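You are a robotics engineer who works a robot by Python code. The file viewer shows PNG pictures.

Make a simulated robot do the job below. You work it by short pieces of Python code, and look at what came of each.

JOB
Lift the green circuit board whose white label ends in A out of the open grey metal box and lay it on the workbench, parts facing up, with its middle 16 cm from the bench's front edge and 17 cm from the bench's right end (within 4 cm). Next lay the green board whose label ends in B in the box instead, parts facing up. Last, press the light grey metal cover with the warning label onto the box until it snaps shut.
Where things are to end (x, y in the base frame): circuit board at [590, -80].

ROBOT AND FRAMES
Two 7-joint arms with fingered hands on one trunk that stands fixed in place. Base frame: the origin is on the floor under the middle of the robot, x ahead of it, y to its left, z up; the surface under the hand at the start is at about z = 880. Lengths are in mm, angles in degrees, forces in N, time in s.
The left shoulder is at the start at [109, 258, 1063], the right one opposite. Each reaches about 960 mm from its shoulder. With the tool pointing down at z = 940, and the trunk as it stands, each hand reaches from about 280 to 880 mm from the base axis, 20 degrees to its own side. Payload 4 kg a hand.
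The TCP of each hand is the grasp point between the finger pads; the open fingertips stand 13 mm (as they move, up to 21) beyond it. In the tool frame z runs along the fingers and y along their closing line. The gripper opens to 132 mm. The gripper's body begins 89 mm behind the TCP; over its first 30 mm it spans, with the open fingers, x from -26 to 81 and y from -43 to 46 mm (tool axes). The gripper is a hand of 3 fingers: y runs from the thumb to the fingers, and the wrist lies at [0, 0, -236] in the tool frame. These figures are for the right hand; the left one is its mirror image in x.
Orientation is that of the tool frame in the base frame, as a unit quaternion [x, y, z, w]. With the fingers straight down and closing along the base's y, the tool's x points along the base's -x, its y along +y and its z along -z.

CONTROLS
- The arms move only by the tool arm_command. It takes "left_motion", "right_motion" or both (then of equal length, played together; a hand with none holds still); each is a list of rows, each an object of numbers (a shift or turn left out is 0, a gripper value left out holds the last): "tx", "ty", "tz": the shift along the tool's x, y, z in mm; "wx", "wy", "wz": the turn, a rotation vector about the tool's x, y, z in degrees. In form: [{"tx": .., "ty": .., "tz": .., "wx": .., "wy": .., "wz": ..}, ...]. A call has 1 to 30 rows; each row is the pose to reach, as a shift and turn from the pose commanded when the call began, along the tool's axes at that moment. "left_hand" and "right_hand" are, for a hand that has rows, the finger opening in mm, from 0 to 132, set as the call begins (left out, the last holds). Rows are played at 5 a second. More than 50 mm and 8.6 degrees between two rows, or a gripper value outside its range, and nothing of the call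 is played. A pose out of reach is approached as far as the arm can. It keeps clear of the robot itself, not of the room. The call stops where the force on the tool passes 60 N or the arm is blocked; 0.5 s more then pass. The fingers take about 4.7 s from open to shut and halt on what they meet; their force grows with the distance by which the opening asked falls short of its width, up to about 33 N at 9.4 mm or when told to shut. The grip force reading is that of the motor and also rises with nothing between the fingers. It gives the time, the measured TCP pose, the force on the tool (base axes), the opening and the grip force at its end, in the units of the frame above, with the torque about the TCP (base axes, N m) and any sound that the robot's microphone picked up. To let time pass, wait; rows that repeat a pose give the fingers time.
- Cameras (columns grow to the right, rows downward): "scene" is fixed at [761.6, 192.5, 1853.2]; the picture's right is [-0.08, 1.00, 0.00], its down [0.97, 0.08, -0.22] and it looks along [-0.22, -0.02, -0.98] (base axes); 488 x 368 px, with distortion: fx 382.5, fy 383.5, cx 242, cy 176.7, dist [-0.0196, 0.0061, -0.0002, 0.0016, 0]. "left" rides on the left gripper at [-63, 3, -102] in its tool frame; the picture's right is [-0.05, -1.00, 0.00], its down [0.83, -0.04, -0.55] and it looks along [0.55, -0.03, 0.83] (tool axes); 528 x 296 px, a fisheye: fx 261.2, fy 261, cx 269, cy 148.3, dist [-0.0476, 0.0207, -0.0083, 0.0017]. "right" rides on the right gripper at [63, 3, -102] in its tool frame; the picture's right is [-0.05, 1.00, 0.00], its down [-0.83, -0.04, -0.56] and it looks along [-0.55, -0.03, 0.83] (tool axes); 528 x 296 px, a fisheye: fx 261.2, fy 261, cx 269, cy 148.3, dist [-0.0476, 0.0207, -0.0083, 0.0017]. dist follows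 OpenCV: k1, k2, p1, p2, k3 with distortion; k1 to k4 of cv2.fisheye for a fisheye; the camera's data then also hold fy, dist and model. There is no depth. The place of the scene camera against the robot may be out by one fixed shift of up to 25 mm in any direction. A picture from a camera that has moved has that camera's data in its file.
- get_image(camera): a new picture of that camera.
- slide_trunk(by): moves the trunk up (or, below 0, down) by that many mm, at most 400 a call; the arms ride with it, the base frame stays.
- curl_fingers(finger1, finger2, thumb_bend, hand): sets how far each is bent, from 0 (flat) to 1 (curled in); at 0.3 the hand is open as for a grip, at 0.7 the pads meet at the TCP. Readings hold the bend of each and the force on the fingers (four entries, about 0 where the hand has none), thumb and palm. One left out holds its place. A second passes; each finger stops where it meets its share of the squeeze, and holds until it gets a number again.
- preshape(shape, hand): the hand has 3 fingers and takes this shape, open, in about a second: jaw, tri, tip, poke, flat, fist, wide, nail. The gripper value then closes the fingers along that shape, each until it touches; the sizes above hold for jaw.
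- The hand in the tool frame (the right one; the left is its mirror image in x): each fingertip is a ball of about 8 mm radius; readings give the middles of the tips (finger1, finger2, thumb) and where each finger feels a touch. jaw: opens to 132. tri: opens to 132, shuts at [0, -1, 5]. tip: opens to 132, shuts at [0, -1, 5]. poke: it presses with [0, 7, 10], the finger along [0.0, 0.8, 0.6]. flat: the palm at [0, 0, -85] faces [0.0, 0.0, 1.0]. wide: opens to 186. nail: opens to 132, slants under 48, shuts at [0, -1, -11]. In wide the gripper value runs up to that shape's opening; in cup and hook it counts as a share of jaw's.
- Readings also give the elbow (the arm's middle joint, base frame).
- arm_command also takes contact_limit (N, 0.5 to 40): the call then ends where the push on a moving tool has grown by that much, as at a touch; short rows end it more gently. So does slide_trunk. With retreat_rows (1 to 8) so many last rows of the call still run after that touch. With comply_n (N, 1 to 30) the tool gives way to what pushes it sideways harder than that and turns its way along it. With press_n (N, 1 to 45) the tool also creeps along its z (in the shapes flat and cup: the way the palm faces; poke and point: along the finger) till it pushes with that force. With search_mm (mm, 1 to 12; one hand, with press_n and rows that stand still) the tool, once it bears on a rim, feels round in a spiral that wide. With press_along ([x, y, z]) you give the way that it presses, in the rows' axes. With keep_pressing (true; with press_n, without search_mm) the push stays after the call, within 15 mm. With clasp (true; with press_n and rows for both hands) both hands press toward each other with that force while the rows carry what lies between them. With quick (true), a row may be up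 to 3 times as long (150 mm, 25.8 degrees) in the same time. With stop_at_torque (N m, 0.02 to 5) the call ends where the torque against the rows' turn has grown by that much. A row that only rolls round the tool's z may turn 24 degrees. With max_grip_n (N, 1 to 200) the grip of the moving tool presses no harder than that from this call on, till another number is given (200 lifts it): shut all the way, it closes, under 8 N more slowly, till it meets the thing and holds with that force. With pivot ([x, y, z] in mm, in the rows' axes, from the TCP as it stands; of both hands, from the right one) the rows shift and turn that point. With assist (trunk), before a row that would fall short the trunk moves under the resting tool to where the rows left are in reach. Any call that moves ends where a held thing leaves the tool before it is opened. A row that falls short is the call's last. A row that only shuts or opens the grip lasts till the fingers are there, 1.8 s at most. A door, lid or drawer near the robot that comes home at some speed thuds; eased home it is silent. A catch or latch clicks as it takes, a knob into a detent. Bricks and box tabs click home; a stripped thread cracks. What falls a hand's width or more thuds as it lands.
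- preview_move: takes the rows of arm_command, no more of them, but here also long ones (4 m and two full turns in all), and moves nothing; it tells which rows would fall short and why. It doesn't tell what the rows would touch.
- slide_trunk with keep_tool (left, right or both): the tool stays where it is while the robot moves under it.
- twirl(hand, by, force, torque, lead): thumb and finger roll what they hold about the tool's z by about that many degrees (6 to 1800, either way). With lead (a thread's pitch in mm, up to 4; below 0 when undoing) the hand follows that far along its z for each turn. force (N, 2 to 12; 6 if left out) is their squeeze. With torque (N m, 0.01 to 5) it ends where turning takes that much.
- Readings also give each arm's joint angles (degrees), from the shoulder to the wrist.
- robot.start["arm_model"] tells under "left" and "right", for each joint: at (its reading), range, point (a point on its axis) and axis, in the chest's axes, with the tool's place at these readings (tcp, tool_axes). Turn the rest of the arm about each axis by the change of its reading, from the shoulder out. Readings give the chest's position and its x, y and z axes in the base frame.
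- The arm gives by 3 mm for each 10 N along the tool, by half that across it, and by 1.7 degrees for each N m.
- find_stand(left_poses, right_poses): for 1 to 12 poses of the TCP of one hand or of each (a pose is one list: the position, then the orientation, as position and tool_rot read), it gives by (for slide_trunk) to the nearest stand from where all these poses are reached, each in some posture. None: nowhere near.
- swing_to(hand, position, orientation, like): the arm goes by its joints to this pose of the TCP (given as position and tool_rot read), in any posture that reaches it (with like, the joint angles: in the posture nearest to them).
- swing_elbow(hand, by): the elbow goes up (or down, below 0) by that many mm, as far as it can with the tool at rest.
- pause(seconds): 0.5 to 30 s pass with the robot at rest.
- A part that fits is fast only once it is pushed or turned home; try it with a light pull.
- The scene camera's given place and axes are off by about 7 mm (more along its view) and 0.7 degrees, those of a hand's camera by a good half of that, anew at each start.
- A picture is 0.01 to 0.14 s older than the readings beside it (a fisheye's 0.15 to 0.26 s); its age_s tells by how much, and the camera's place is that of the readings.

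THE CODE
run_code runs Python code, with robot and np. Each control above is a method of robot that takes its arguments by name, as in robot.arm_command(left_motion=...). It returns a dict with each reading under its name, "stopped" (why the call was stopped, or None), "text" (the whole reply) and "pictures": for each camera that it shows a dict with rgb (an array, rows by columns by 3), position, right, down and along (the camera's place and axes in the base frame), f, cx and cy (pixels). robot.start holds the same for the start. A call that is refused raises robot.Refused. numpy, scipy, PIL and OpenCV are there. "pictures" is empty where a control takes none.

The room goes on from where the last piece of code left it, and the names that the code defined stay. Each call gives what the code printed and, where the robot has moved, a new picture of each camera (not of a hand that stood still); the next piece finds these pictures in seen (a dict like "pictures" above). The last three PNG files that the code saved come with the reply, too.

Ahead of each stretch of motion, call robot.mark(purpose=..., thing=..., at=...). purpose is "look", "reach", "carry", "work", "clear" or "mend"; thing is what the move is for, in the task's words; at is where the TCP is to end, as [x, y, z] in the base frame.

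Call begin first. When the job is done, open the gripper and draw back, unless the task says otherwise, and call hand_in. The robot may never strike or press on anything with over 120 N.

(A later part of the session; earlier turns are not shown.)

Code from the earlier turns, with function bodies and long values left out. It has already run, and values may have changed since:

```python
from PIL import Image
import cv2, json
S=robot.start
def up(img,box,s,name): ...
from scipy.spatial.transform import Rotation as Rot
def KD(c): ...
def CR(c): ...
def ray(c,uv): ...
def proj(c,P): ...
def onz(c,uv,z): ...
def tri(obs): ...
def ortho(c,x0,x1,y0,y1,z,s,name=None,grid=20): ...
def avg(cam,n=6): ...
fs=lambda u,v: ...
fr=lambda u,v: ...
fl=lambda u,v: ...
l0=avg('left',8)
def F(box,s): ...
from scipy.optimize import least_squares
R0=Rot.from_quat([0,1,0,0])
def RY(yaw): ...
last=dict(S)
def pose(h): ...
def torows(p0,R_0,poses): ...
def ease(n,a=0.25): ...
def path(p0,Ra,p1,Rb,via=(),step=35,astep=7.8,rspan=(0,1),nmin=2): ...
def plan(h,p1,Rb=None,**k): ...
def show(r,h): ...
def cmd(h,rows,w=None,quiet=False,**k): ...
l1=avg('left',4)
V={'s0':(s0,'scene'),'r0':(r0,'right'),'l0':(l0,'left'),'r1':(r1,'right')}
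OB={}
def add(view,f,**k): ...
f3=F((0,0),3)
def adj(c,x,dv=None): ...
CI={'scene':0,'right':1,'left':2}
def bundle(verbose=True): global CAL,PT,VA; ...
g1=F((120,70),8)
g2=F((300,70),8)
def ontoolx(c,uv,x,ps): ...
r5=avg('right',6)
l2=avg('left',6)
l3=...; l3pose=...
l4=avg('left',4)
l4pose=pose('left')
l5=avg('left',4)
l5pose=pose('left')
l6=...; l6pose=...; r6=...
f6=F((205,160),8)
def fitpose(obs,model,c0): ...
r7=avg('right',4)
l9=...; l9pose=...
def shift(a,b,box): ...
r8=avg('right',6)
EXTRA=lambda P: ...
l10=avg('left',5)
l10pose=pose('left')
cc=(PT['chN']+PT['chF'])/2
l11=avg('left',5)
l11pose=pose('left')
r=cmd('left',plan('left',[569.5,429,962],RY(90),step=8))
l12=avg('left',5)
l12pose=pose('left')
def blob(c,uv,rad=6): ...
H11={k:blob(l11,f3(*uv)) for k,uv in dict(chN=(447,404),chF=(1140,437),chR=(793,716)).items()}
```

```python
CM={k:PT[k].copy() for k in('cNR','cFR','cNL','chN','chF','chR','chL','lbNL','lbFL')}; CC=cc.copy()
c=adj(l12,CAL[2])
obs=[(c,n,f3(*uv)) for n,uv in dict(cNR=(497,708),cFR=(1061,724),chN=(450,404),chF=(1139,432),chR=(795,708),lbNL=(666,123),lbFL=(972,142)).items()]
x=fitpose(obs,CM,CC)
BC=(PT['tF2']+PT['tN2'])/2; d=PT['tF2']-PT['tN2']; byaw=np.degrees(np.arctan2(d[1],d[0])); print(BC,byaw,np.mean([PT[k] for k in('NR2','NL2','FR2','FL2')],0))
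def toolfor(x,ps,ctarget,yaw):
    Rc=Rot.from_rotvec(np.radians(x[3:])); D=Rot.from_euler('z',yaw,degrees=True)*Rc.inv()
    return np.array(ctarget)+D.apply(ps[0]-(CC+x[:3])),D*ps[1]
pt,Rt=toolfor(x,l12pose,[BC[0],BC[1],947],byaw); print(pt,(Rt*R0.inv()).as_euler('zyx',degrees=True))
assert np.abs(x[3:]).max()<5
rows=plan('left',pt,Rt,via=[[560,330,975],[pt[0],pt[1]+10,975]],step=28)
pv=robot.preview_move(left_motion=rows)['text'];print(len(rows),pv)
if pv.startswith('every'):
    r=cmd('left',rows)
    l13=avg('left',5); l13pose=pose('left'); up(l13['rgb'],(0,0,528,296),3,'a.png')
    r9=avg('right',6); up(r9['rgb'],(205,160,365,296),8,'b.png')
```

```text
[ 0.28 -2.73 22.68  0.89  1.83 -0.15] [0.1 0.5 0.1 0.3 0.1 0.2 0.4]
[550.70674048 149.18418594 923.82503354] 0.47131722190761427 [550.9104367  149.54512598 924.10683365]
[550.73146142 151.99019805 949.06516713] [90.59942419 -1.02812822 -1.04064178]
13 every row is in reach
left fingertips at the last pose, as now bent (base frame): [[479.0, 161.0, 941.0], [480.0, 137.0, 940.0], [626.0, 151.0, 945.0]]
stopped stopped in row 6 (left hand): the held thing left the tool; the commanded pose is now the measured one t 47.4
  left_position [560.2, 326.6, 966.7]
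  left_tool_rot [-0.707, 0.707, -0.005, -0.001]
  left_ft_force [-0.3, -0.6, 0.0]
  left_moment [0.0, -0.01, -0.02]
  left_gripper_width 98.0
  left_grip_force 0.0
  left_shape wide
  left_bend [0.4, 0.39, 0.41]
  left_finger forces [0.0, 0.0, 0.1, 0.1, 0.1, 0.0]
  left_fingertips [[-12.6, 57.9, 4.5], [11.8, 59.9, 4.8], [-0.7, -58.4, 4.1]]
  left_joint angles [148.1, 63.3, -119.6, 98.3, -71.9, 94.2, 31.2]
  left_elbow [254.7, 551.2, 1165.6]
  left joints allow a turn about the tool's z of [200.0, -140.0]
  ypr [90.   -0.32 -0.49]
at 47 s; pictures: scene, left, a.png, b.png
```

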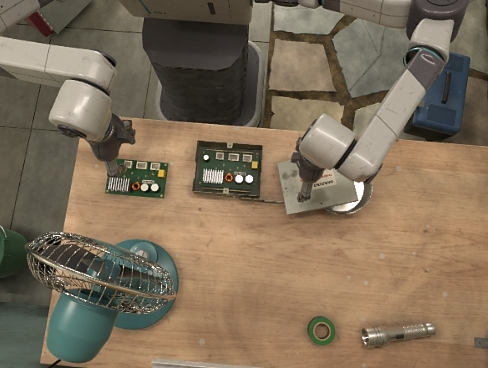

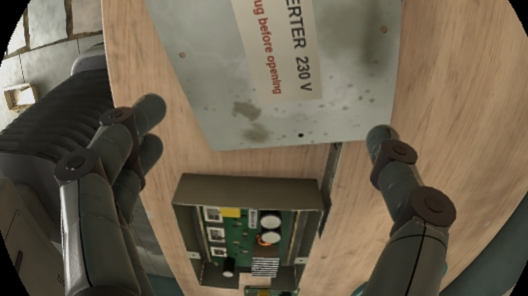

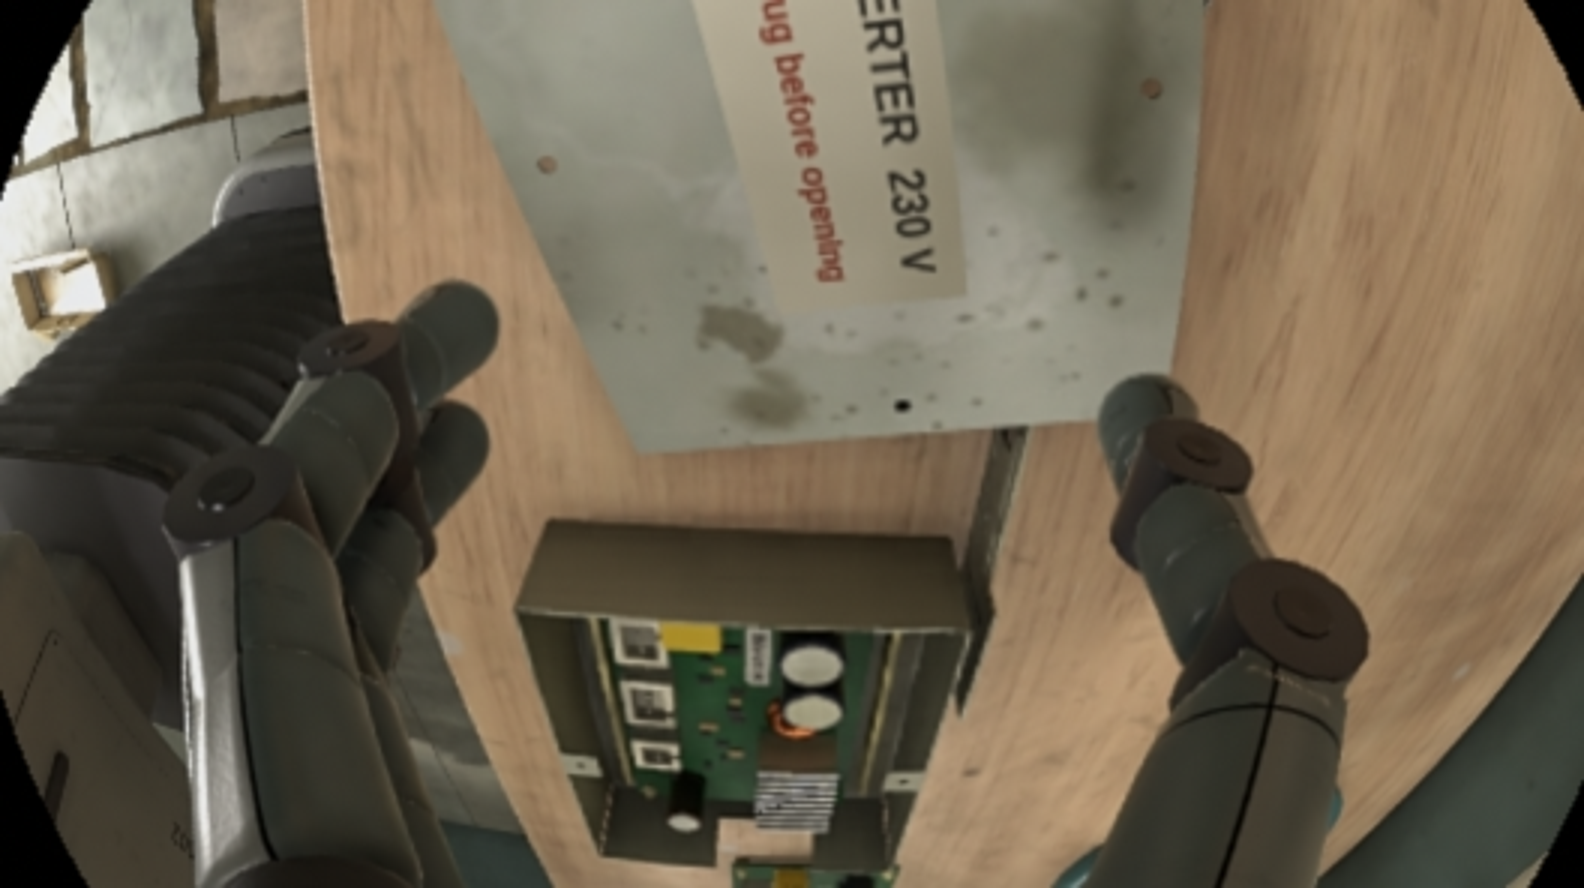

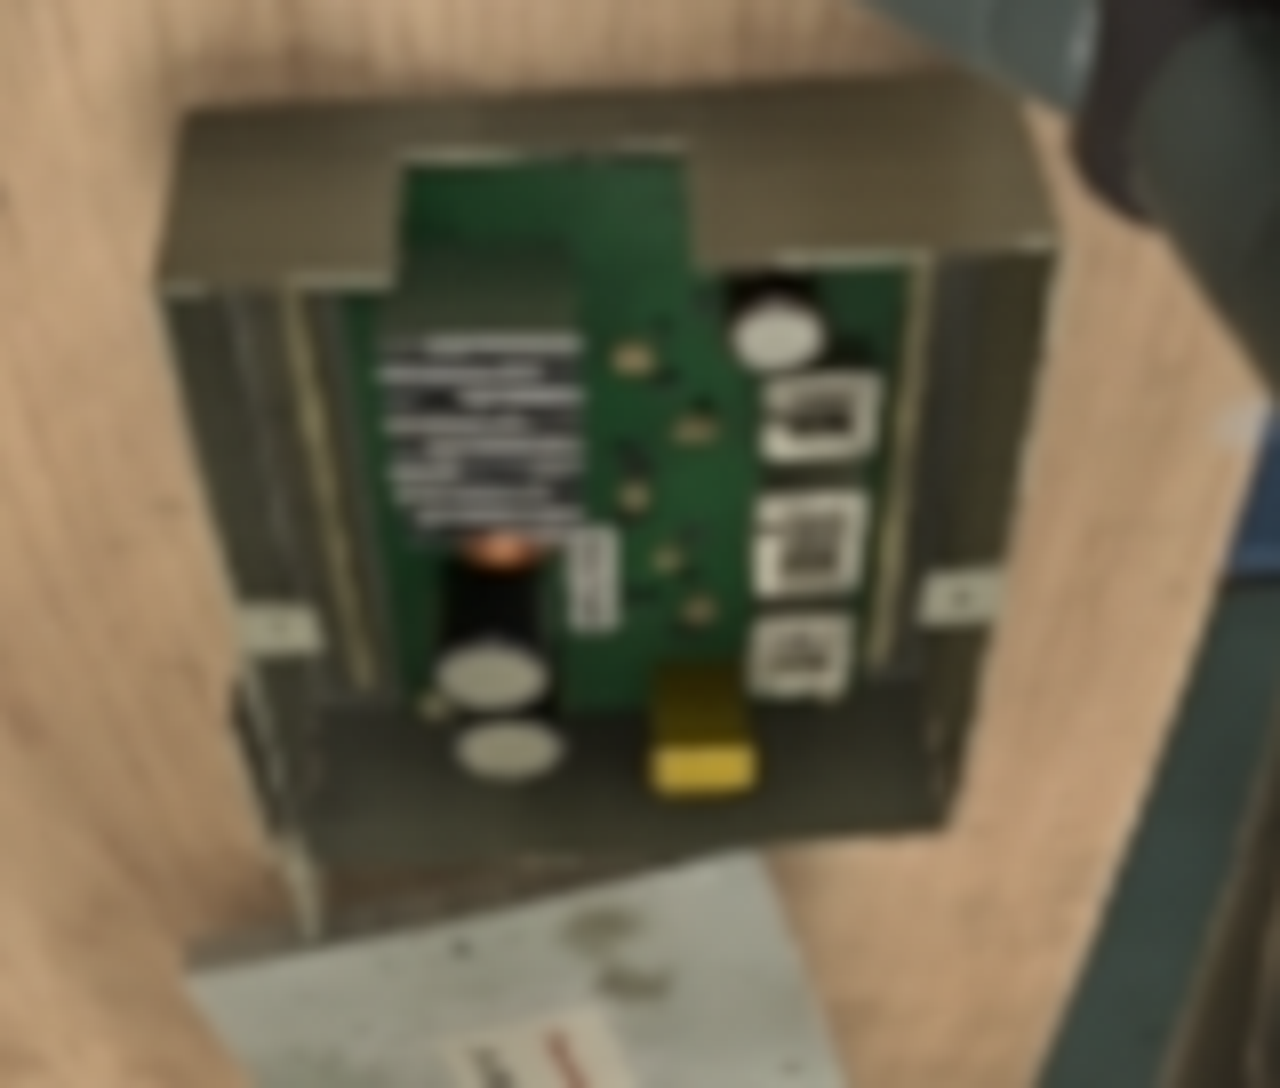

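```python
print(r['text'][-300:])
l14=avg('left',5); s4=avg('scene',6); r10=avg('right',5)
print(np.abs(l14['rgb'].astype(int)-l13['rgb']).mean())
up(s4['rgb'],(250,130,390,230),9,'a.png')
up(l14['rgb'],(0,0,528,296),3,'b.png')
data=[('l3',l3,l3pose,(1073,446),(1261,597),(456,335),(285,470),(983,415),(592,333),-31.6,30.9),
('l13',l13,l13pose,(1198,451),(1302,613),(346,344),(225,487),(1147,424),(451,327),-58.4,58.5),
('l9',l9,l9pose,(1268,462),(1293,608),(293,349),(236,487),(1219,437),(349,328),-75.5,73.7),
('l10',l10,l10pose,(1290,470),(1293,608),(260,362),(193,503),(1232,442),(320,340),-80.5,80.5),
('l11',l11,l11pose,(1272,463),(1298,613),(289,350),(213,492),(1222,437),(360,330),-75.9,70.3),
('l12',l12,l12pose,(1268,462),(1296,611),(285,355),(205,495),(1220,436),(358,330),-75.9,70.3)]
for n,im,ps,td,tp,fd,fp,tt,ft,a,b in data:
    c=adj(im,CAL[2])
    TD,TP,FD,FP,TT,FT=[ontoolx(c,f3(*uv),xx,ps)[1:] for uv,xx in((td,-10),(tp,-11),(fd,-21),(fp,-22),(tt,0),(ft,-12))]
    print(n,'thumb',a,TT,TD,TP,'finger',b,FT,FD,FP)
c=adj(l14,CAL[2])
obs=[(c,n,f3(*uv)) for n,uv in dict(cNR=(640,454),chN=(547,164),chF=(1151,89),chR=(903,406)).items()]
obs+=[(adj(r9,CAL[1]),n,f6(*uv)) for n,uv in dict(cFR=(182,980),chR=(461,946)).items()]
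x=fitpose(obs,CM,CC)
```

```text
s z of: [200.0, -140.0]
trunk travel left (down, up): [-115.0, 347.0]
chest position: [76.0, 0.7, 1072.6]
chest axes: [[0.9519, -0.0003, -0.3065], [-0.0001, 1.0, -0.0012], [0.3065, 0.0011, 0.9519]]
stopped in row 6 (left hand): the held thing left the tool; the commanded pose is now the measured one
0.8272484131859131
l3 thumb -31.6 [-31.4   5.7] [-37.8 -17.5] [-53.  -47.8] finger 30.9 [30.8  4.6] [ 44.5 -14.6] [ 52.1 -46.9]
l13 thumb -58.4 [-59.8   2.6] [-56.1 -20.3] [-55.8 -53.4] finger 58.5 [55.7  2.3] [ 60.7 -20.9] [ 58.2 -53.6]
l9 thumb -75.5 [-74.5   1.4] [-68.8 -20.8] [-55.6 -51.5] finger 73.7 [77.2  4.1] [ 70.6 -20.5] [ 57.6 -52.2]
l10 thumb -80.5 [-77.5   0.5] [-73.  -22.1] [-56.4 -51. ] finger 80.5 [80.3 -0. ] [ 73.9 -23.8] [ 61.6 -55. ]
l11 thumb -75.9 [-74.3   0.2] [-68.4 -22.2] [-55.1 -53. ] finger 70.3 [72.7  1.5] [ 69.3 -22.5] [ 58.7 -54.4]
l12 thumb -75.9 [-71.   -1.2] [-64.6 -23.3] [-52.1 -53. ] finger 70.3 [71.4 -0.8] [ 67.1 -25.8] [ 58.1 -55.5]
[ -4.3  -63.78  -8.89  13.08  -5.75  13.91] [0.2 0.2 0.2 0.3 0.8 0.7]
at 47 s; pictures: a.png, b.png
```

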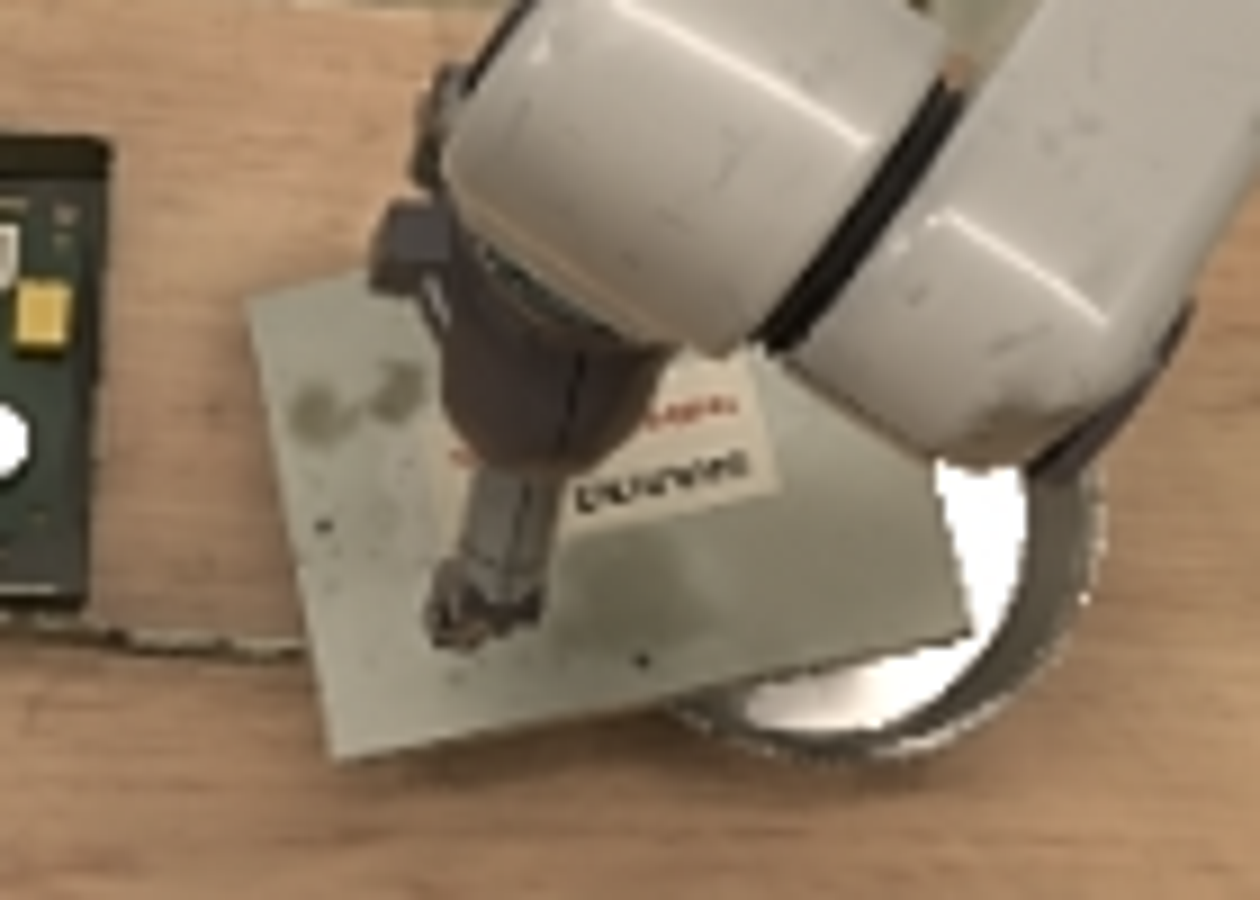

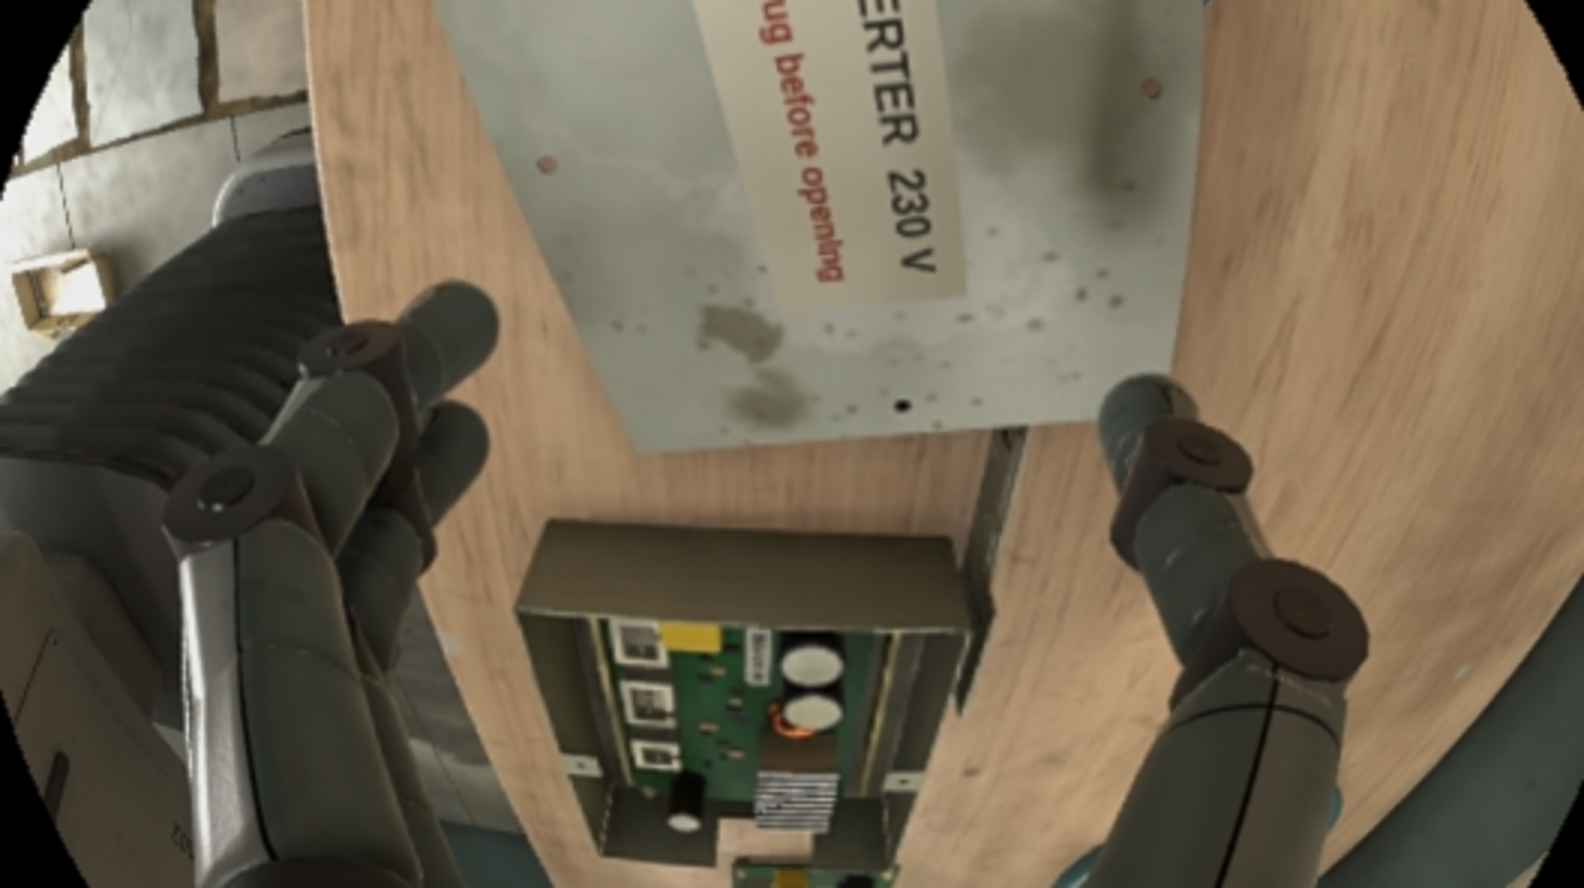

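```python
# fixed nominal camera mount from the start readings
def mount(h):
    c=S['pictures'][h];p=np.array(S[h+'_position']);R=Rot.from_quat(S[h+'_tool_rot']).as_matrix()
    return R.T@(c['position']-p),R.T@CR(c)
MT={h:mount(h) for h in('left','right')}; print(MT)
def tcp_of(c,h):
    R=CR(c)@MT[h][1].T; return c['position']-R@MT[h][0],Rot.from_matrix(R)
def toolcam(im,h):
    d=dict(im); d['position']=MT[h][0]; d['right'],d['down'],d['along']=MT[h][1].T; return adj(d,CAL[CI[h]])
I=(np.zeros(3),Rot.identity())
for n,im,ps,td,tp,fd,fp,tt,ft,a,b in data:
    c=toolcam(im,'left')
    TD,TP,FD,FP,TT,FT=[ontoolx(c,f3(*uv),xx,I)[1:] for uv,xx in((td,-10),(tp,-11),(fd,-21),(fp,-22),(tt,0),(ft,-12))]
    print(n,'thumb',a,TT,TD,TP,'finger',b,FT,FD,FP,'dpose',(tcp_of(im,'left')[0]-ps[0]).round(1))
def sil(c,P,r):
    d=P-c['position'];D=np.linalg.norm(d);d=d/D;a=np.cross(d,[1,0,0]);a/=np.linalg.norm(a);b=np.cross(d,a);t=np.linspace(0,6.283,40)
    return proj(c,P+r*(np.outer(np.cos(t),a)+np.outer(np.sin(t),b)))
rowsI=[]
for im,tp in((l9,[[-12,73.9,5.1],[12,73.9,5.1],[0,-75,4.1]]),(l11,[[-12,70.8,5.1],[12,70.8,5.1],[0,-75.5,4.1]]),(l12,[[-12,70.5,5.1],[12,70.5,5.1],[0,-75.2,4.1]])):
    c=toolcam(im,'left'); big=cv2.resize(im['rgb'],None,fx=7,fy=7,interpolation=cv2.INTER_CUBIC)
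    big=np.clip(big.astype(float)*1.5,0,255).astype(np.uint8)
    for P,rr in zip(np.array(tp),(8,8,9)):
        for u,v in sil(c,P,rr): cv2.circle(big,(int(u*7+3.5),int(v*7+3.5)),1,(255,0,0),-1)
    rowsI.append(np.vstack([big[88*7:170*7,90*7:155*7],big[120*7:180*7,375*7:440*7]]))
Image.fromarray(np.hstack(rowsI)).save('a.png')
```

```text
{'left': (array([ -62.29335504,    3.16834999, -103.45665506]), array([[-0.04870599,  0.83181473,  0.55291227],
       [-0.9988118 , -0.04147693, -0.02558633],
       [ 0.00165001, -0.5535015 ,  0.83284654]])), 'right': (array([  64.50367719,    2.89632281, -101.77719265]), array([[-5.20790791e-02, -8.30826505e-01, -5.54089422e-01],
       [ 9.98642829e-01, -4.36154653e-02, -2.84638429e-02],
       [-5.18352855e-04, -5.54819799e-01,  8.31970385e-01]]))}
l3 thumb -31.6 [-30.6   2. ] [-36.8 -21. ] [-51.7 -50.8] finger 30.9 [30.4  0.8] [ 43.6 -18.4] [ 50.8 -50.1] dpose [ 0.7 -0.9 -1.8]
l13 thumb -58.4 [-60.4   2.3] [-56.6 -20.7] [-56.3 -53.6] finger 58.5 [54.9  2.4] [ 59.8 -21. ] [ 57.2 -53.7] dpose [-0.9  0.1  0. ]
l9 thumb -75.5 [-74.2  -0.5] [-68.4 -22.6] [-55.4 -52.8] finger 73.7 [75.3  2.4] [ 68.5 -22.3] [ 55.6 -53.5] dpose [-0.9  0.8 -0.3]
l10 thumb -80.5 [-76.4  -1.9] [-71.7 -24.4] [-55.4 -52.8] finger 80.5 [79. -2.] [ 72.2 -25.9] [ 59.9 -56.7] dpose [-0.3  0.9 -0.6]
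l11 thumb -75.9 [-74.9  -0.4] [-69.1 -22.8] [-55.8 -53.6] finger 70.3 [72.4  1.5] [ 69.  -22.6] [ 58.3 -54.7] dpose [-0.7 -0.1 -0.6]
l12 thumb -75.9 [-74.6  -0.1] [-68.4 -22.6] [-55.6 -53.3] finger 70.3 [72.9  1.5] [ 68.8 -24. ] [ 59.1 -55.3] dpose [-1.6 -2.  -1.8]
at 47 s; pictures: a.png
```

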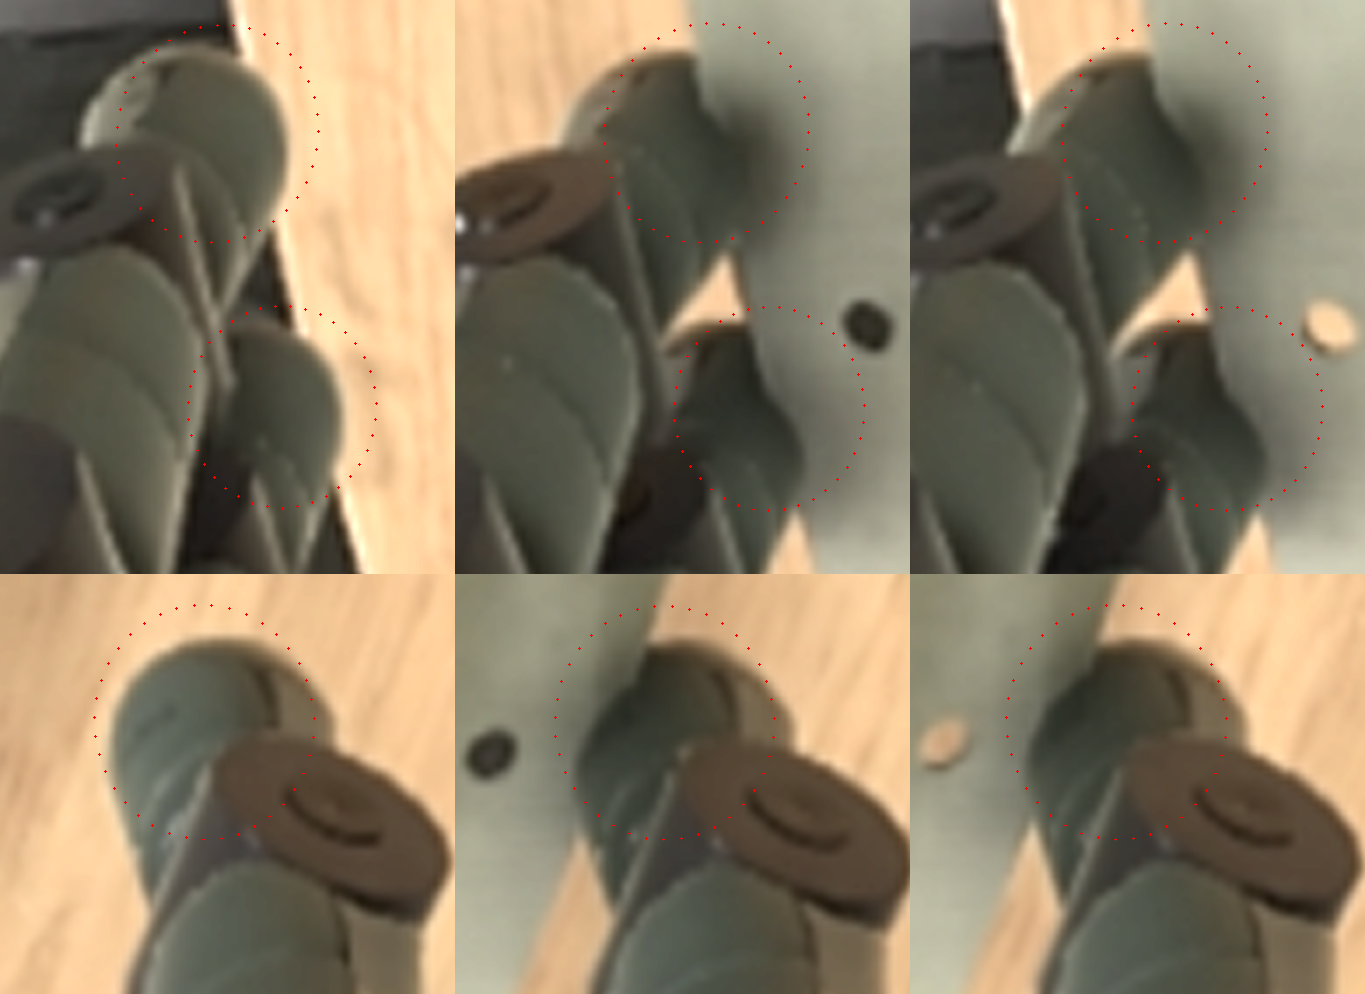

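```python
for im in (r5,r6,r7,r8,r9,r10): print(im['position'],im['along'])
for im in (S['pictures']['left'],l0,l1,l2): print(im['position'],im['along'])
pairs=[(l3,l3pose),(l4,l4pose),(l5,l5pose),(l6,l6pose),(l9,l9pose),(l10,l10pose),(l11,l11pose),(l13,l13pose)]
print(np.array([ps[1].inv().apply(im['position']-ps[0]) for im,ps in pairs]).round(1))
Rm=Rot.from_matrix([ps[1].as_matrix().T@CR(im) for im,ps in pairs]).mean().as_matrix(); print(Rm.round(4))
MT['left']=(np.array([-63,3,-102.]),Rm)
MT['right']=(np.array([63,3,-102.]),np.diag([-1,1,1])@Rm@np.diag([-1,1,1]))
c=toolcam(l9,'left')
# tip centres from the silhouettes in the enlarged overlay
f7a=lambda u,v:(90+(u+.5)/7-.5,88+(v+.5)/7-.5); f7b=lambda u,v:(375+(u+.5)/7-.5,120+(v-574+.5)/7-.5)
TL=[([-12,73.9,5.1],f7a(186,155)),([12,73.9,5.1],f7a(248,420)),([0,-75,4.1],f7b(222,753)),
([-12,58.3,5],f3(451,327)),([12,58.3,5],f3(446,445)),([0,-58.6,4.1],f3(1147,424)),
([-12,30.9,4.8],f3(592,333)),([12,30.9,4.8],f3(599,457)),([0,-31.6,4.1],f3(983,415))]
for P,uv in TL: print(P,(proj(c,P)[0]-uv).round(1))
```

```text
[ 560.7 -139.1 1131.5] [ 0.0306  0.5567 -0.8301]
[ 559.9 -140.5 1130.7] [ 0.0325  0.5575 -0.8295]
[ 559.9 -140.4 1130.7] [ 0.0324  0.5575 -0.8296]
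[ 560.1 -138.5 1132.6] [ 0.0307  0.5575 -0.8296]
[ 559.9 -138.4 1132.7] [ 0.0308  0.5574 -0.8296]
[ 559.9 -138.4 1132.7] [ 0.0308  0.5574 -0.8296]
[ 587.2  367.5 1264.4] [-0.5562 -0.0284 -0.8306]
[ 587.2  367.5 1264.4] [-0.5562 -0.0284 -0.8306]
[ 587.4  367.8 1263.9] [-0.5571 -0.0292 -0.83  ]
[ 586.9  367.6 1262. ] [-0.556  -0.0309 -0.8306]
[[ -63.6    3.6 -101.5]
 [ -62.7    3.5 -102.1]
 [ -63.7    2.1 -100.8]
 [ -61.4    3.7 -101.3]
 [ -63.3    4.1 -103. ]
 [ -63.5    3.8 -102.6]
 [ -62.2    4.  -102.8]
 [ -62.6    4.3 -103.4]]
[[-5.170e-02  8.303e-01  5.549e-01]
 [-9.987e-01 -4.340e-02 -2.820e-02]
 [ 7.000e-04 -5.556e-01  8.314e-01]]
[-12, 73.9, 5.1] [ 2.6 -1.5]
[12, 73.9, 5.1] [ 3.1 -0.2]
[0, -75, 4.1] [-2.7 -2.2]
[-12, 58.3, 5] [-5.8 -0.6]
[12, 58.3, 5] [3.9 0.8]
[0, -58.6, 4.1] [-4.5  0.2]
[-12, 30.9, 4.8] [-0.5 -1.9]
[12, 30.9, 4.8] [ 1.2 -0.4]
[0, -31.6, 4.1] [0.5 0.1]
at 47 s; pictures: none, as the robot has not moved
```

```python
TF=[('left',P,np.array(uv),0.8 if i<3 else 2.0) for i,(P,uv) in enumerate(TL) if i not in(3,4,5)]
TF+=[('right',P,np.array(uv),2.0) for P,uv in [([12,33.4,5],g2(225,265)),([-12,33.4,5],g2(203,603)),([0,-34,4],g1(522,495)),([12,25.6,4.9],f3(924,311)),([-12,25.6,4.9],f3(919,439)),([0,-26.3,4.1],f3(616,391))]]
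def nomcam(h):
    d=dict(S['pictures'][h]); d['position']=MT[h][0]; d['right'],d['down'],d['along']=MT[h][1].T; return d
NC={h:nomcam(h) for h in('left','right')}
def bundle(verbose=False):
    global CAL,PT,VA
    names=[n for n in OB if len(OB[n])>1]; vs=list(V)
    X0=np.concatenate([tri([(V[v][0],uv) for v,uv in OB[n].items()])[0] for n in names]); nv=len(vs)
    def cams(x): return {v:adj(V[v][0],x[6*CI[V[v][1]]:][:6],x[18+6*i:24+6*i]) for i,v in enumerate(vs)}
    def res(x):
        C=cams(x); P=x[18+6*nv:].reshape(-1,3); o=[]
        for v in vs:
            idx=[i for i,n in enumerate(names) if v in OB[n]]
            if idx: o.append(((proj(C[v],P[idx])-np.array([OB[names[i]][v] for i in idx]))/0.3).ravel())
        TC={h:adj(NC[h],x[6*CI[h]:][:6]) for h in NC}
        for h,Q,uv,sg in TF: o.append((proj(TC[h],Q)[0]-uv)/sg)
        o.append(x[:6]/[15,15,15,.5,.5,.5]); o.append(x[6:18]/np.tile([2.5,2.5,3.5,.3,.3,.3],2)); o.append(x[18:18+6*nv]/np.tile([.8,.8,.8,.08,.08,.08],nv))
        o.append(np.array(EXTRA(dict(zip(names,P)))))
        return np.concatenate(o)
    s=least_squares(res,np.r_[np.zeros(18+6*nv),X0],loss='soft_l1',f_scale=2)
    x=s.x; CAL=x[:18].reshape(3,6); VA=cams(x); PT=dict(zip(names,x[18+6*nv:].reshape(-1,3)))
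    print(CAL.round(2),'cost',s.cost)
V['l13']=(l13,'left')
add('l13',f3,NL2=(515,608),FL2=(971,631),NR2=(600,854),tN2=(581,765),tF2=(902,781),knot=(970,772))
bundle()
for k in('knot','cNR','cFR','cNL','chN','chF','chR','cFRb','tF2','tN2','NR2','NL2','FR2','FL2','skNR'): print(k,PT[k].round(1),{v:float(np.linalg.norm(proj(VA[v],PT[k])[0]-uv).round(1)) for v,uv in OB[k].items()})
c=toolcam(l9,'left')
for P,uv in TL[:3]: print(P,(proj(c,P)[0]-uv).round(1))
CM={k:PT[k].copy() for k in('cNR','cFR','cNL','chN','chF','chR','chL','lbNL','lbFL')}; CC=(PT['chN']+PT['chF'])/2
CM['cFL']=CM['cFR']+CM['cNL']-CM['cNR']
def inhand(im,d):
    # cover pose relative to a tool standing at CC with yaw 90
    c=toolcam(im,'left'); R=RY(90); c['position']=CC+R.apply(c['position'])
    for k in('right','down','along'): c[k]=R.apply(c[k])
    return fitpose([(c,n,f3(*uv)) for n,uv in d.items()],CM,CC)
inhand(l11,dict(cNR=(493,713),cFR=(1061,736),chN=(447,404),chF=(1140,437),chR=(793,716),lbNL=(662,123),lbFL=(968,140)))
inhand(l12,dict(cNR=(497,708),cFR=(1061,724),chN=(450,404),chF=(1139,432),chR=(795,708),lbNL=(666,123),lbFL=(972,142)))
f4=F((250,130),9)
obs=[(VA['l13'],n,f3(*uv)) for n,uv in dict(cNR=(640,454),chN=(547,164),chF=(1151,89),chR=(903,406)).items()]
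obs+=[(VA['r8'],n,f6(*uv)) for n,uv in dict(cFR=(180,978),chR=(459,944)).items()]
obs+=[(VA['s0'],n,f4(*uv)) for n,uv in dict(cNR=(245,300),cFR=(335,760),cFL=(974,631),chR=(323,526),chF=(642,660),lbFL=(781,488)).items()]
xc=fitpose(obs,CM,CC)
```

```text
[[ 8.94 15.73 10.27 -0.12  0.07 -0.06]
 [ 5.4   2.1   3.7  -0.28  0.42  0.13]
 [ 2.67 -1.82  2.79 -0.4   0.21 -0.34]] cost 169.2178682461666
knot [653.3  86.  879.5] {'r1': 0.6, 's0': 0.2, 'r0': 0.3, 'r2': 0.2, 'l3': 0.6, 'r5': 0.2, 'l4': 0.1, 'l6': 0.2, 'l7': 0.2, 'l8': 0.5, 'l9': 0.2, 'l13': 0.5}
cNR [501.5 344.8 935.3] {'s0': 0.2, 'l0': 0.7, 'r0': 0.9, 'r1': 0.6, 'l9': 0.3, 'l10': 0.3}
cFR [636.  345.4 935.6] {'s0': 0.4, 'r0': 0.2, 'r1': 1.9, 'l3': 0.3, 'l9': 0.3, 'l10': 0.1}
cNL [501.6 515.2 935.4] {'s0': 0.3, 'l0': 0.2}
chN [511.2 430.  935.3] {'s0': 0.3, 'l0': 0.2, 'l9': 0.1, 'l10': 0.1}
chF [626.3 430.  935.3] {'s0': 0.2, 'l9': 0.0, 'l10': 0.0}
chR [571.9 354.1 935.4] {'s0': 0.0, 'l0': 0.2, 'r0': 0.1, 'l9': 0.2, 'l10': 0.2}
cFRb [635.2 345.7 922.4] {'r0': 0.7, 'r1': 0.5, 'l3': 0.2}
tF2 [608.2 149.4 921.9] {'s0': 0.2, 'l8': 0.1, 'l9': 0.3, 'r8': 0.0, 'l13': 0.4}
tN2 [492.9 148.3 922.1] {'s0': 0.1, 'l8': 0.1, 'l9': 0.4, 'r8': 0.4, 'l13': 0.1}
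NR2 [487.6  66.9 921.7] {'s0': 0.3, 'l9': 0.3, 'r8': 0.3, 'l13': 0.4}
NL2 [486.1 231.2 922. ] {'s0': 0.3, 'l9': 0.3, 'r8': 0.3, 'l13': 0.0}
FR2 [615.   67.5 922.4] {'l8': 0.1, 'r8': 0.2}
FL2 [614.6 232.1 922.2] {'l9': 0.1, 'r8': 0.4, 'l13': 0.3}
skNR [556.7  89.9 913.4] {'r1': 0.3, 'r0': 0.3, 'l0': 0.2, 'r2': 0.2}
[-12, 73.9, 5.1] [ 0.2 -0.7]
[12, 73.9, 5.1] [1.1 1. ]
[0, -75, 4.1] [-1.1 -0.4]
[ 1.52 -0.76 -2.87 -0.09  0.3  -0.1 ] [0.3 0.2 0.1 0.1 0.1 0.1 0.1]
[ 2.09 -0.82 -3.73  1.08  1.12 -0.13] [0.2 0.5 0.1 0.3 0.1 0.2 0.4]
[ -2.78 -62.95  -9.71  13.32  -5.15  13.99] [0.2 0.4 0.1 0.2 0.4 0.4 0.4 0.3 0.3 0.  0.1 0.5]
at 47 s; pictures: none, as the robot has not moved
```

```python
def graspfor(xc,depth,dy=-5,tilt=1.2):
    Rc=Rot.from_rotvec(np.radians(xc[3:])); return CC+xc[:3]+Rc.apply([0,dy,-depth]),Rc*Rot.from_euler('y',tilt,degrees=True)*RY(90)
gp,gR=graspfor(xc,6); pp,_=graspfor(xc,-22)
th=gp+gR.apply([0,-77,3.5]); print(gp,pp,th,np.hypot(*(th[:2]-[569,430])))
robot.mark(purpose='mend',thing='light grey metal cover (grip it again, deeper)',at=gp.round().tolist())
rows=plan('left',pp,gR,step=9,astep=4)
pv=robot.preview_move(left_motion=rows)['text'];print(len(rows),pv)
if pv.startswith('every'):
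    r=cmd('left',rows,w=156)
    l15=avg('left',5); up(l15['rgb'],(0,0,528,296),3,'a.png')
    Rc=Rot.from_rotvec(np.radians(xc[3:])); c=adj(l15,CAL[2])
    for k in CM: print(k,(proj(c,CC+xc[:3]+Rc.apply(CM[k]-CC))[0]*3+1).round())
```

```text
[567.58993313 363.75962316 918.69104808] [565.91278861 357.07777931 945.83032127] [642.2303586  382.58178234 922.66385693] 87.24203566055611
7 every row is in reach
left fingertips at the last pose, as now bent (base frame): [[508.0, 356.0, 939.0], [511.0, 333.0, 933.0], [623.0, 372.0, 948.0]]
stopped None t 49.2
  left_position [564.2, 355.1, 945.5]
  left_tool_rot [0.783, -0.61, -0.057, -0.104]
  left_ft_force [-0.8, 0.0, -0.1]
  left_moment [0.01, -0.03, -0.01]
  left_gripper_width 154.3
  left_grip_force 0.1
  left_shape wide
  left_bend [0.19, 0.19, 0.13]
  left_finger forces [0.0, 0.0, 0.0, 0.0, 0.1, 0.1]
  left_fingertips [[-13.2, 85.8, -1.5], [12.3, 85.7, -2.3], [-0.1, -87.0, -3.3]]
  left_joint angles [149.1, 60.4, -122.8, 100.6, -82.8, 96.7, 48.1]
  left_elbow [264.7, 540.7, 1175.9]
  left joints allow a turn about the tool's z of [220.0, -120.0]
  ypr [104.41  -2.16  13.46]
cNR [511. 630.]
cFR [1053.  664.]
cNL [ 412. -145.]
chN [484. 315.]
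chF [1115.  354.]
chR [795. 632.]
chL [ 855. -129.]
lbNL [685.  62.]
lbFL [947.  77.]
cFL [1251.  -97.]
at 49 s; pictures: scene, left, a.png
```

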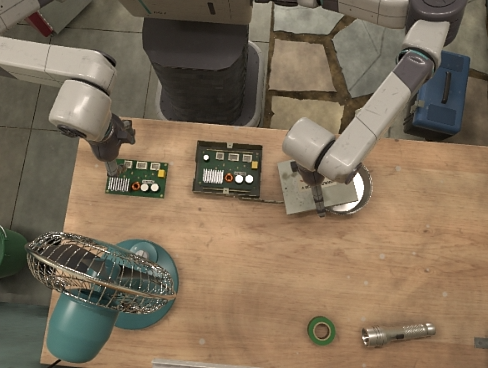

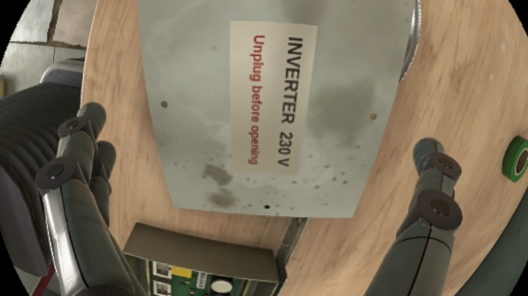

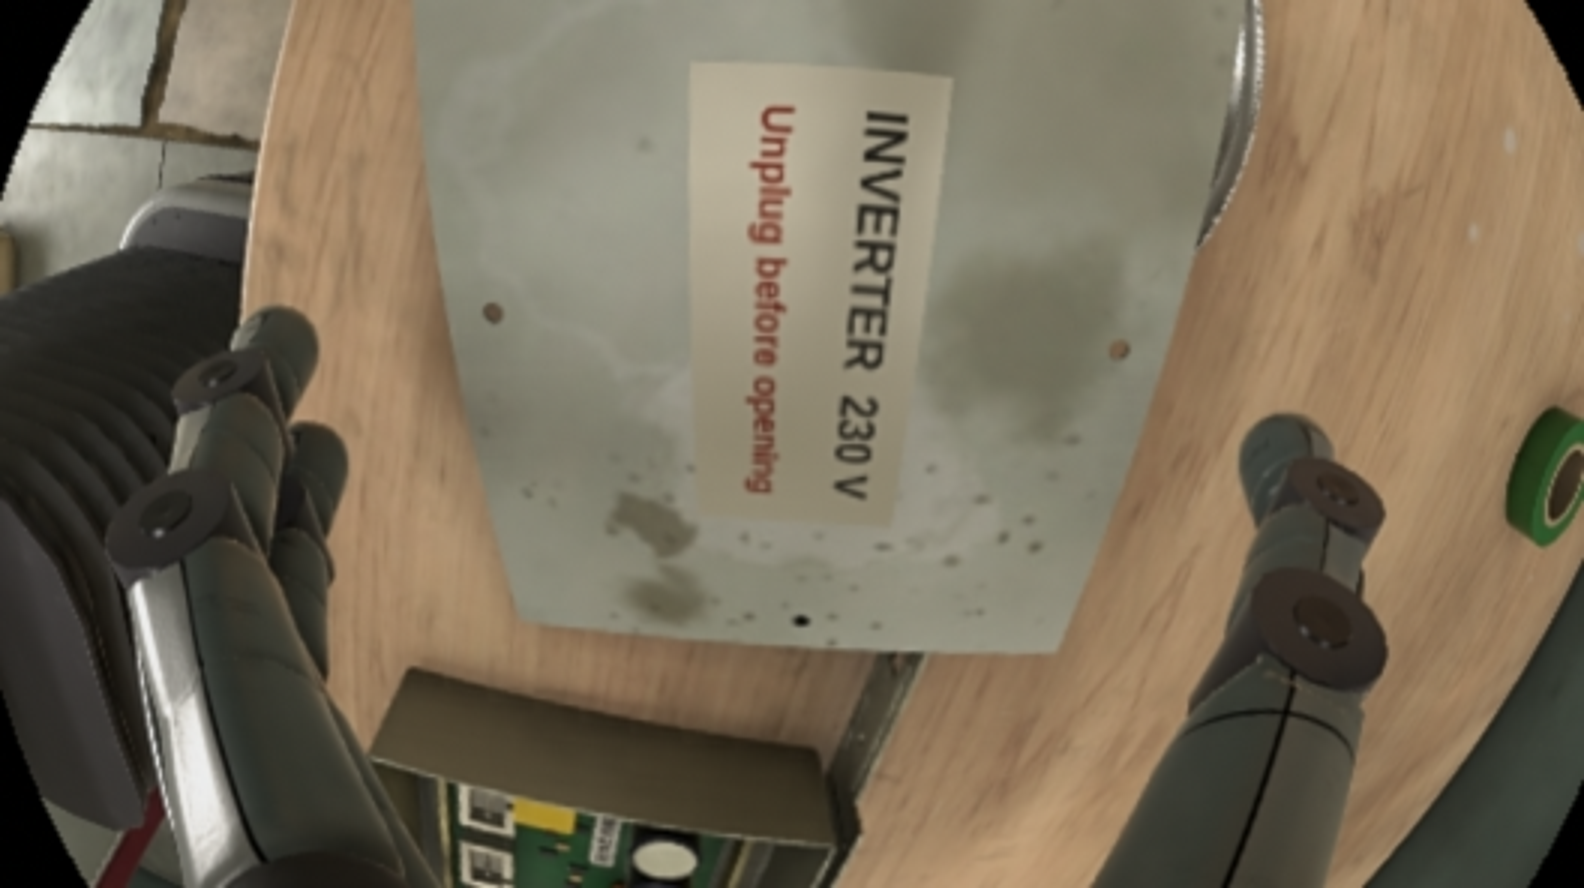

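```python
xh=inhand(l15,dict(cNR=(519,620),cFR=(1057,652),chN=(493,313),chF=(1119,350),chR=(802,621),lbNL=(690,61),lbFL=(953,77)))
gp_,gR_=graspfor(xh,6,dy=-4)
rows=torows(CC,RY(90),path(CC,RY(90),gp_,gR_,step=5,rspan=(0,.6))); print(rows[-1])
r=cmd('left',rows,w=147,contact_limit=4)
l16=avg('left',5); up(l16['rgb'],(0,0,528,296),3,'a.png')
```

```text
[  2.48   5.67 -23.58   1.72  -1.49   0.25] [0.5 0.3 0.3 0.1 0.1 0.2 0.1]
{'tx': -1.8507525290261817, 'ty': -2.6561967682443988, 'tz': 29.692049623368575, 'wx': 0.292154468997463, 'wy': -1.7126383363010158, 'wz': -0.27217199175160983}
stopped None t 51.2
  left_position [569.8, 365.5, 918.7]
  left_tool_rot [0.783, -0.607, -0.067, -0.115]
  left_ft_force [-0.1, 0.2, -0.1]
  left_moment [-0.01, 0.04, 0.01]
  left_gripper_width 145.2
  left_grip_force 0.0
  left_shape wide
  left_bend [0.23, 0.24, 0.23]
  left_finger forces [0.1, 0.0, 0.1, 0.0, 0.0, 0.0]
  left_fingertips [[-12.3, 80.5, 0.8], [11.7, 81.1, 1.0], [0.1, -82.9, 0.0]]
  left_joint angles [144.1, 61.4, -120.7, 101.0, -87.1, 95.9, 48.8]
  left_elbow [269.1, 542.7, 1162.5]
  left joints allow a turn about the tool's z of [220.0, -120.0]
  ypr [104.7   -1.99  15.18]
at 51 s; pictures: scene, left, a.png
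```

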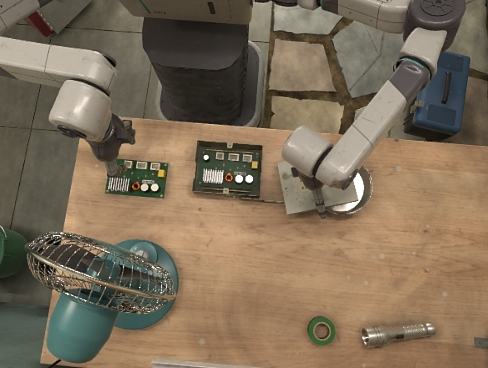

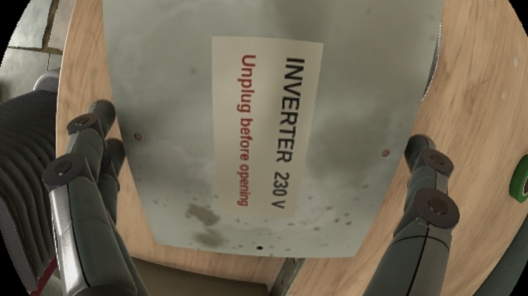

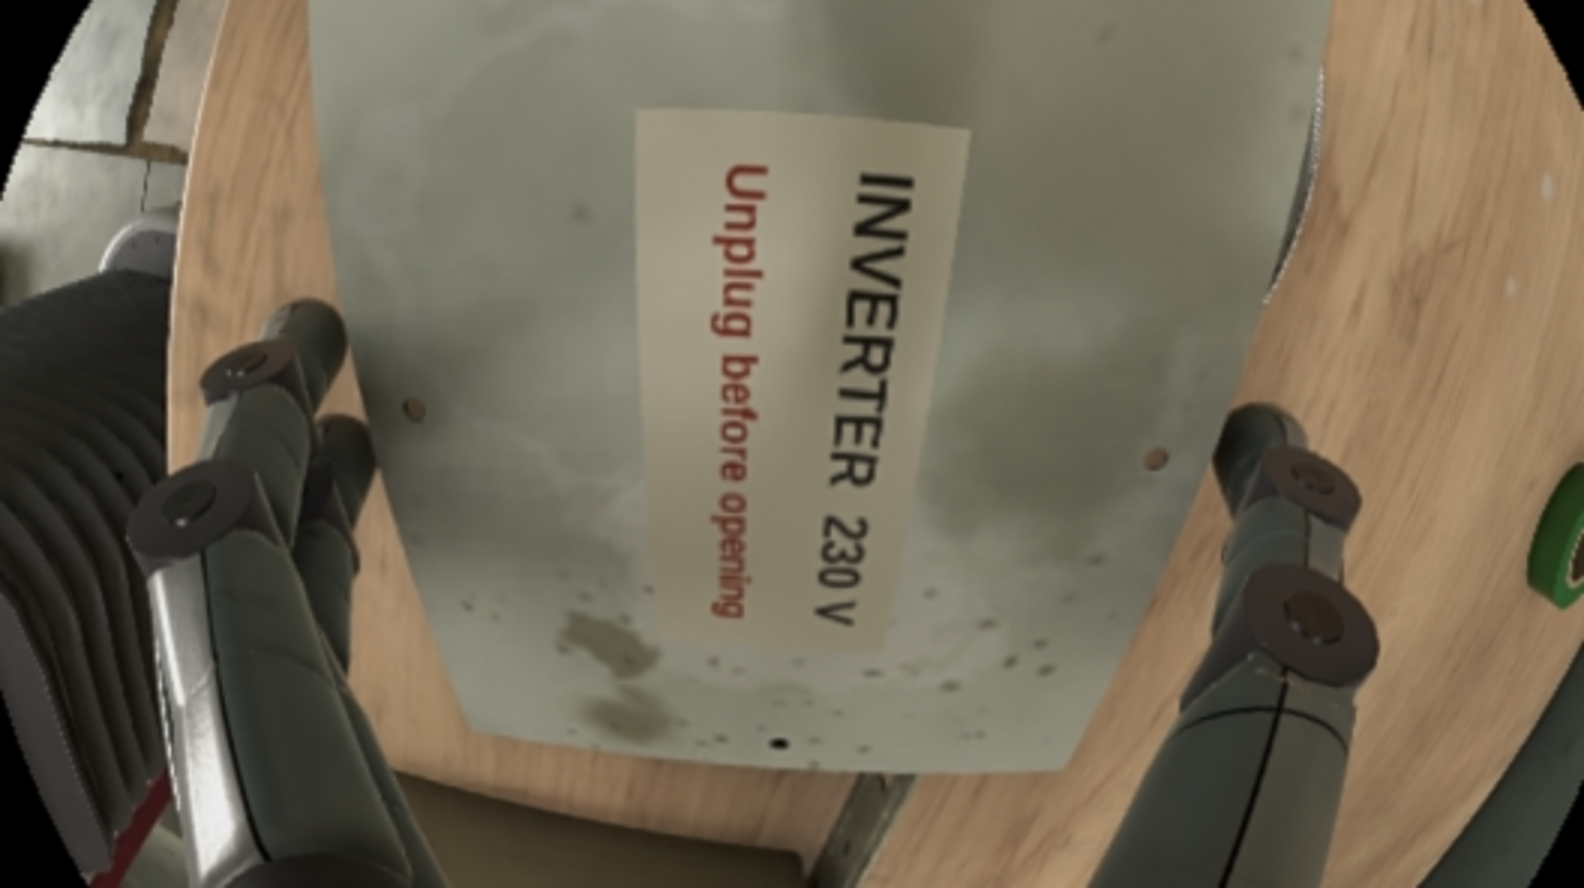

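```python
xh=inhand(l16,dict(cNR=(471,727),cFR=(1063,769),chN=(414,410),chF=(1156,460),chR=(780,744),lbNL=(636,108),lbFL=(971,130)))
assert 4<xh[2]<9
r=cmd('left',[{}],w=115,max_grip_n=18)
l17=avg('left',5); up(l17['rgb'],(0,0,528,296),3,'a.png')
```

```text
[-0.58  2.46  6.28 -0.38 -1.31 -0.51] [0.3 0.1 0.4 0.1 0.2 0.3 0.1]
stopped None t 52.5
  left_position [569.5, 366.6, 918.2]
  left_tool_rot [0.784, -0.606, -0.066, -0.115]
  left_ft_force [-1.2, -0.5, 2.7]
  left_mean force [0.06, -0.11, 0.64]
  left_moment [0.0, -0.02, 0.0]
  left_gripper_width 127.9
  left_grip_force 18.1
  left_shape wide
  left_bend [0.3, 0.3, 0.31]
  left_finger forces [12.2, 10.1, 0.1, 0.0, 22.0, 0.0]
  left_fingertips [[-13.2, 74.5, 3.7], [11.8, 74.1, 3.7], [-0.8, -75.1, 2.9]]
  left_touch [[-12.1, 68.6, -3.8], [11.9, 67.6, -4.4], [-0.5, -67.8, -6.9]]
  left_joint angles [144.2, 61.4, -120.7, 101.0, -87.1, 95.9, 48.8]
  left_elbow [269.7, 543.0, 1160.5]
  left joints allow a turn about the tool's z of [220.0, -120.0]
  ypr [104.87  -2.06  15.11]
at 53 s; pictures: scene, left, a.png
```

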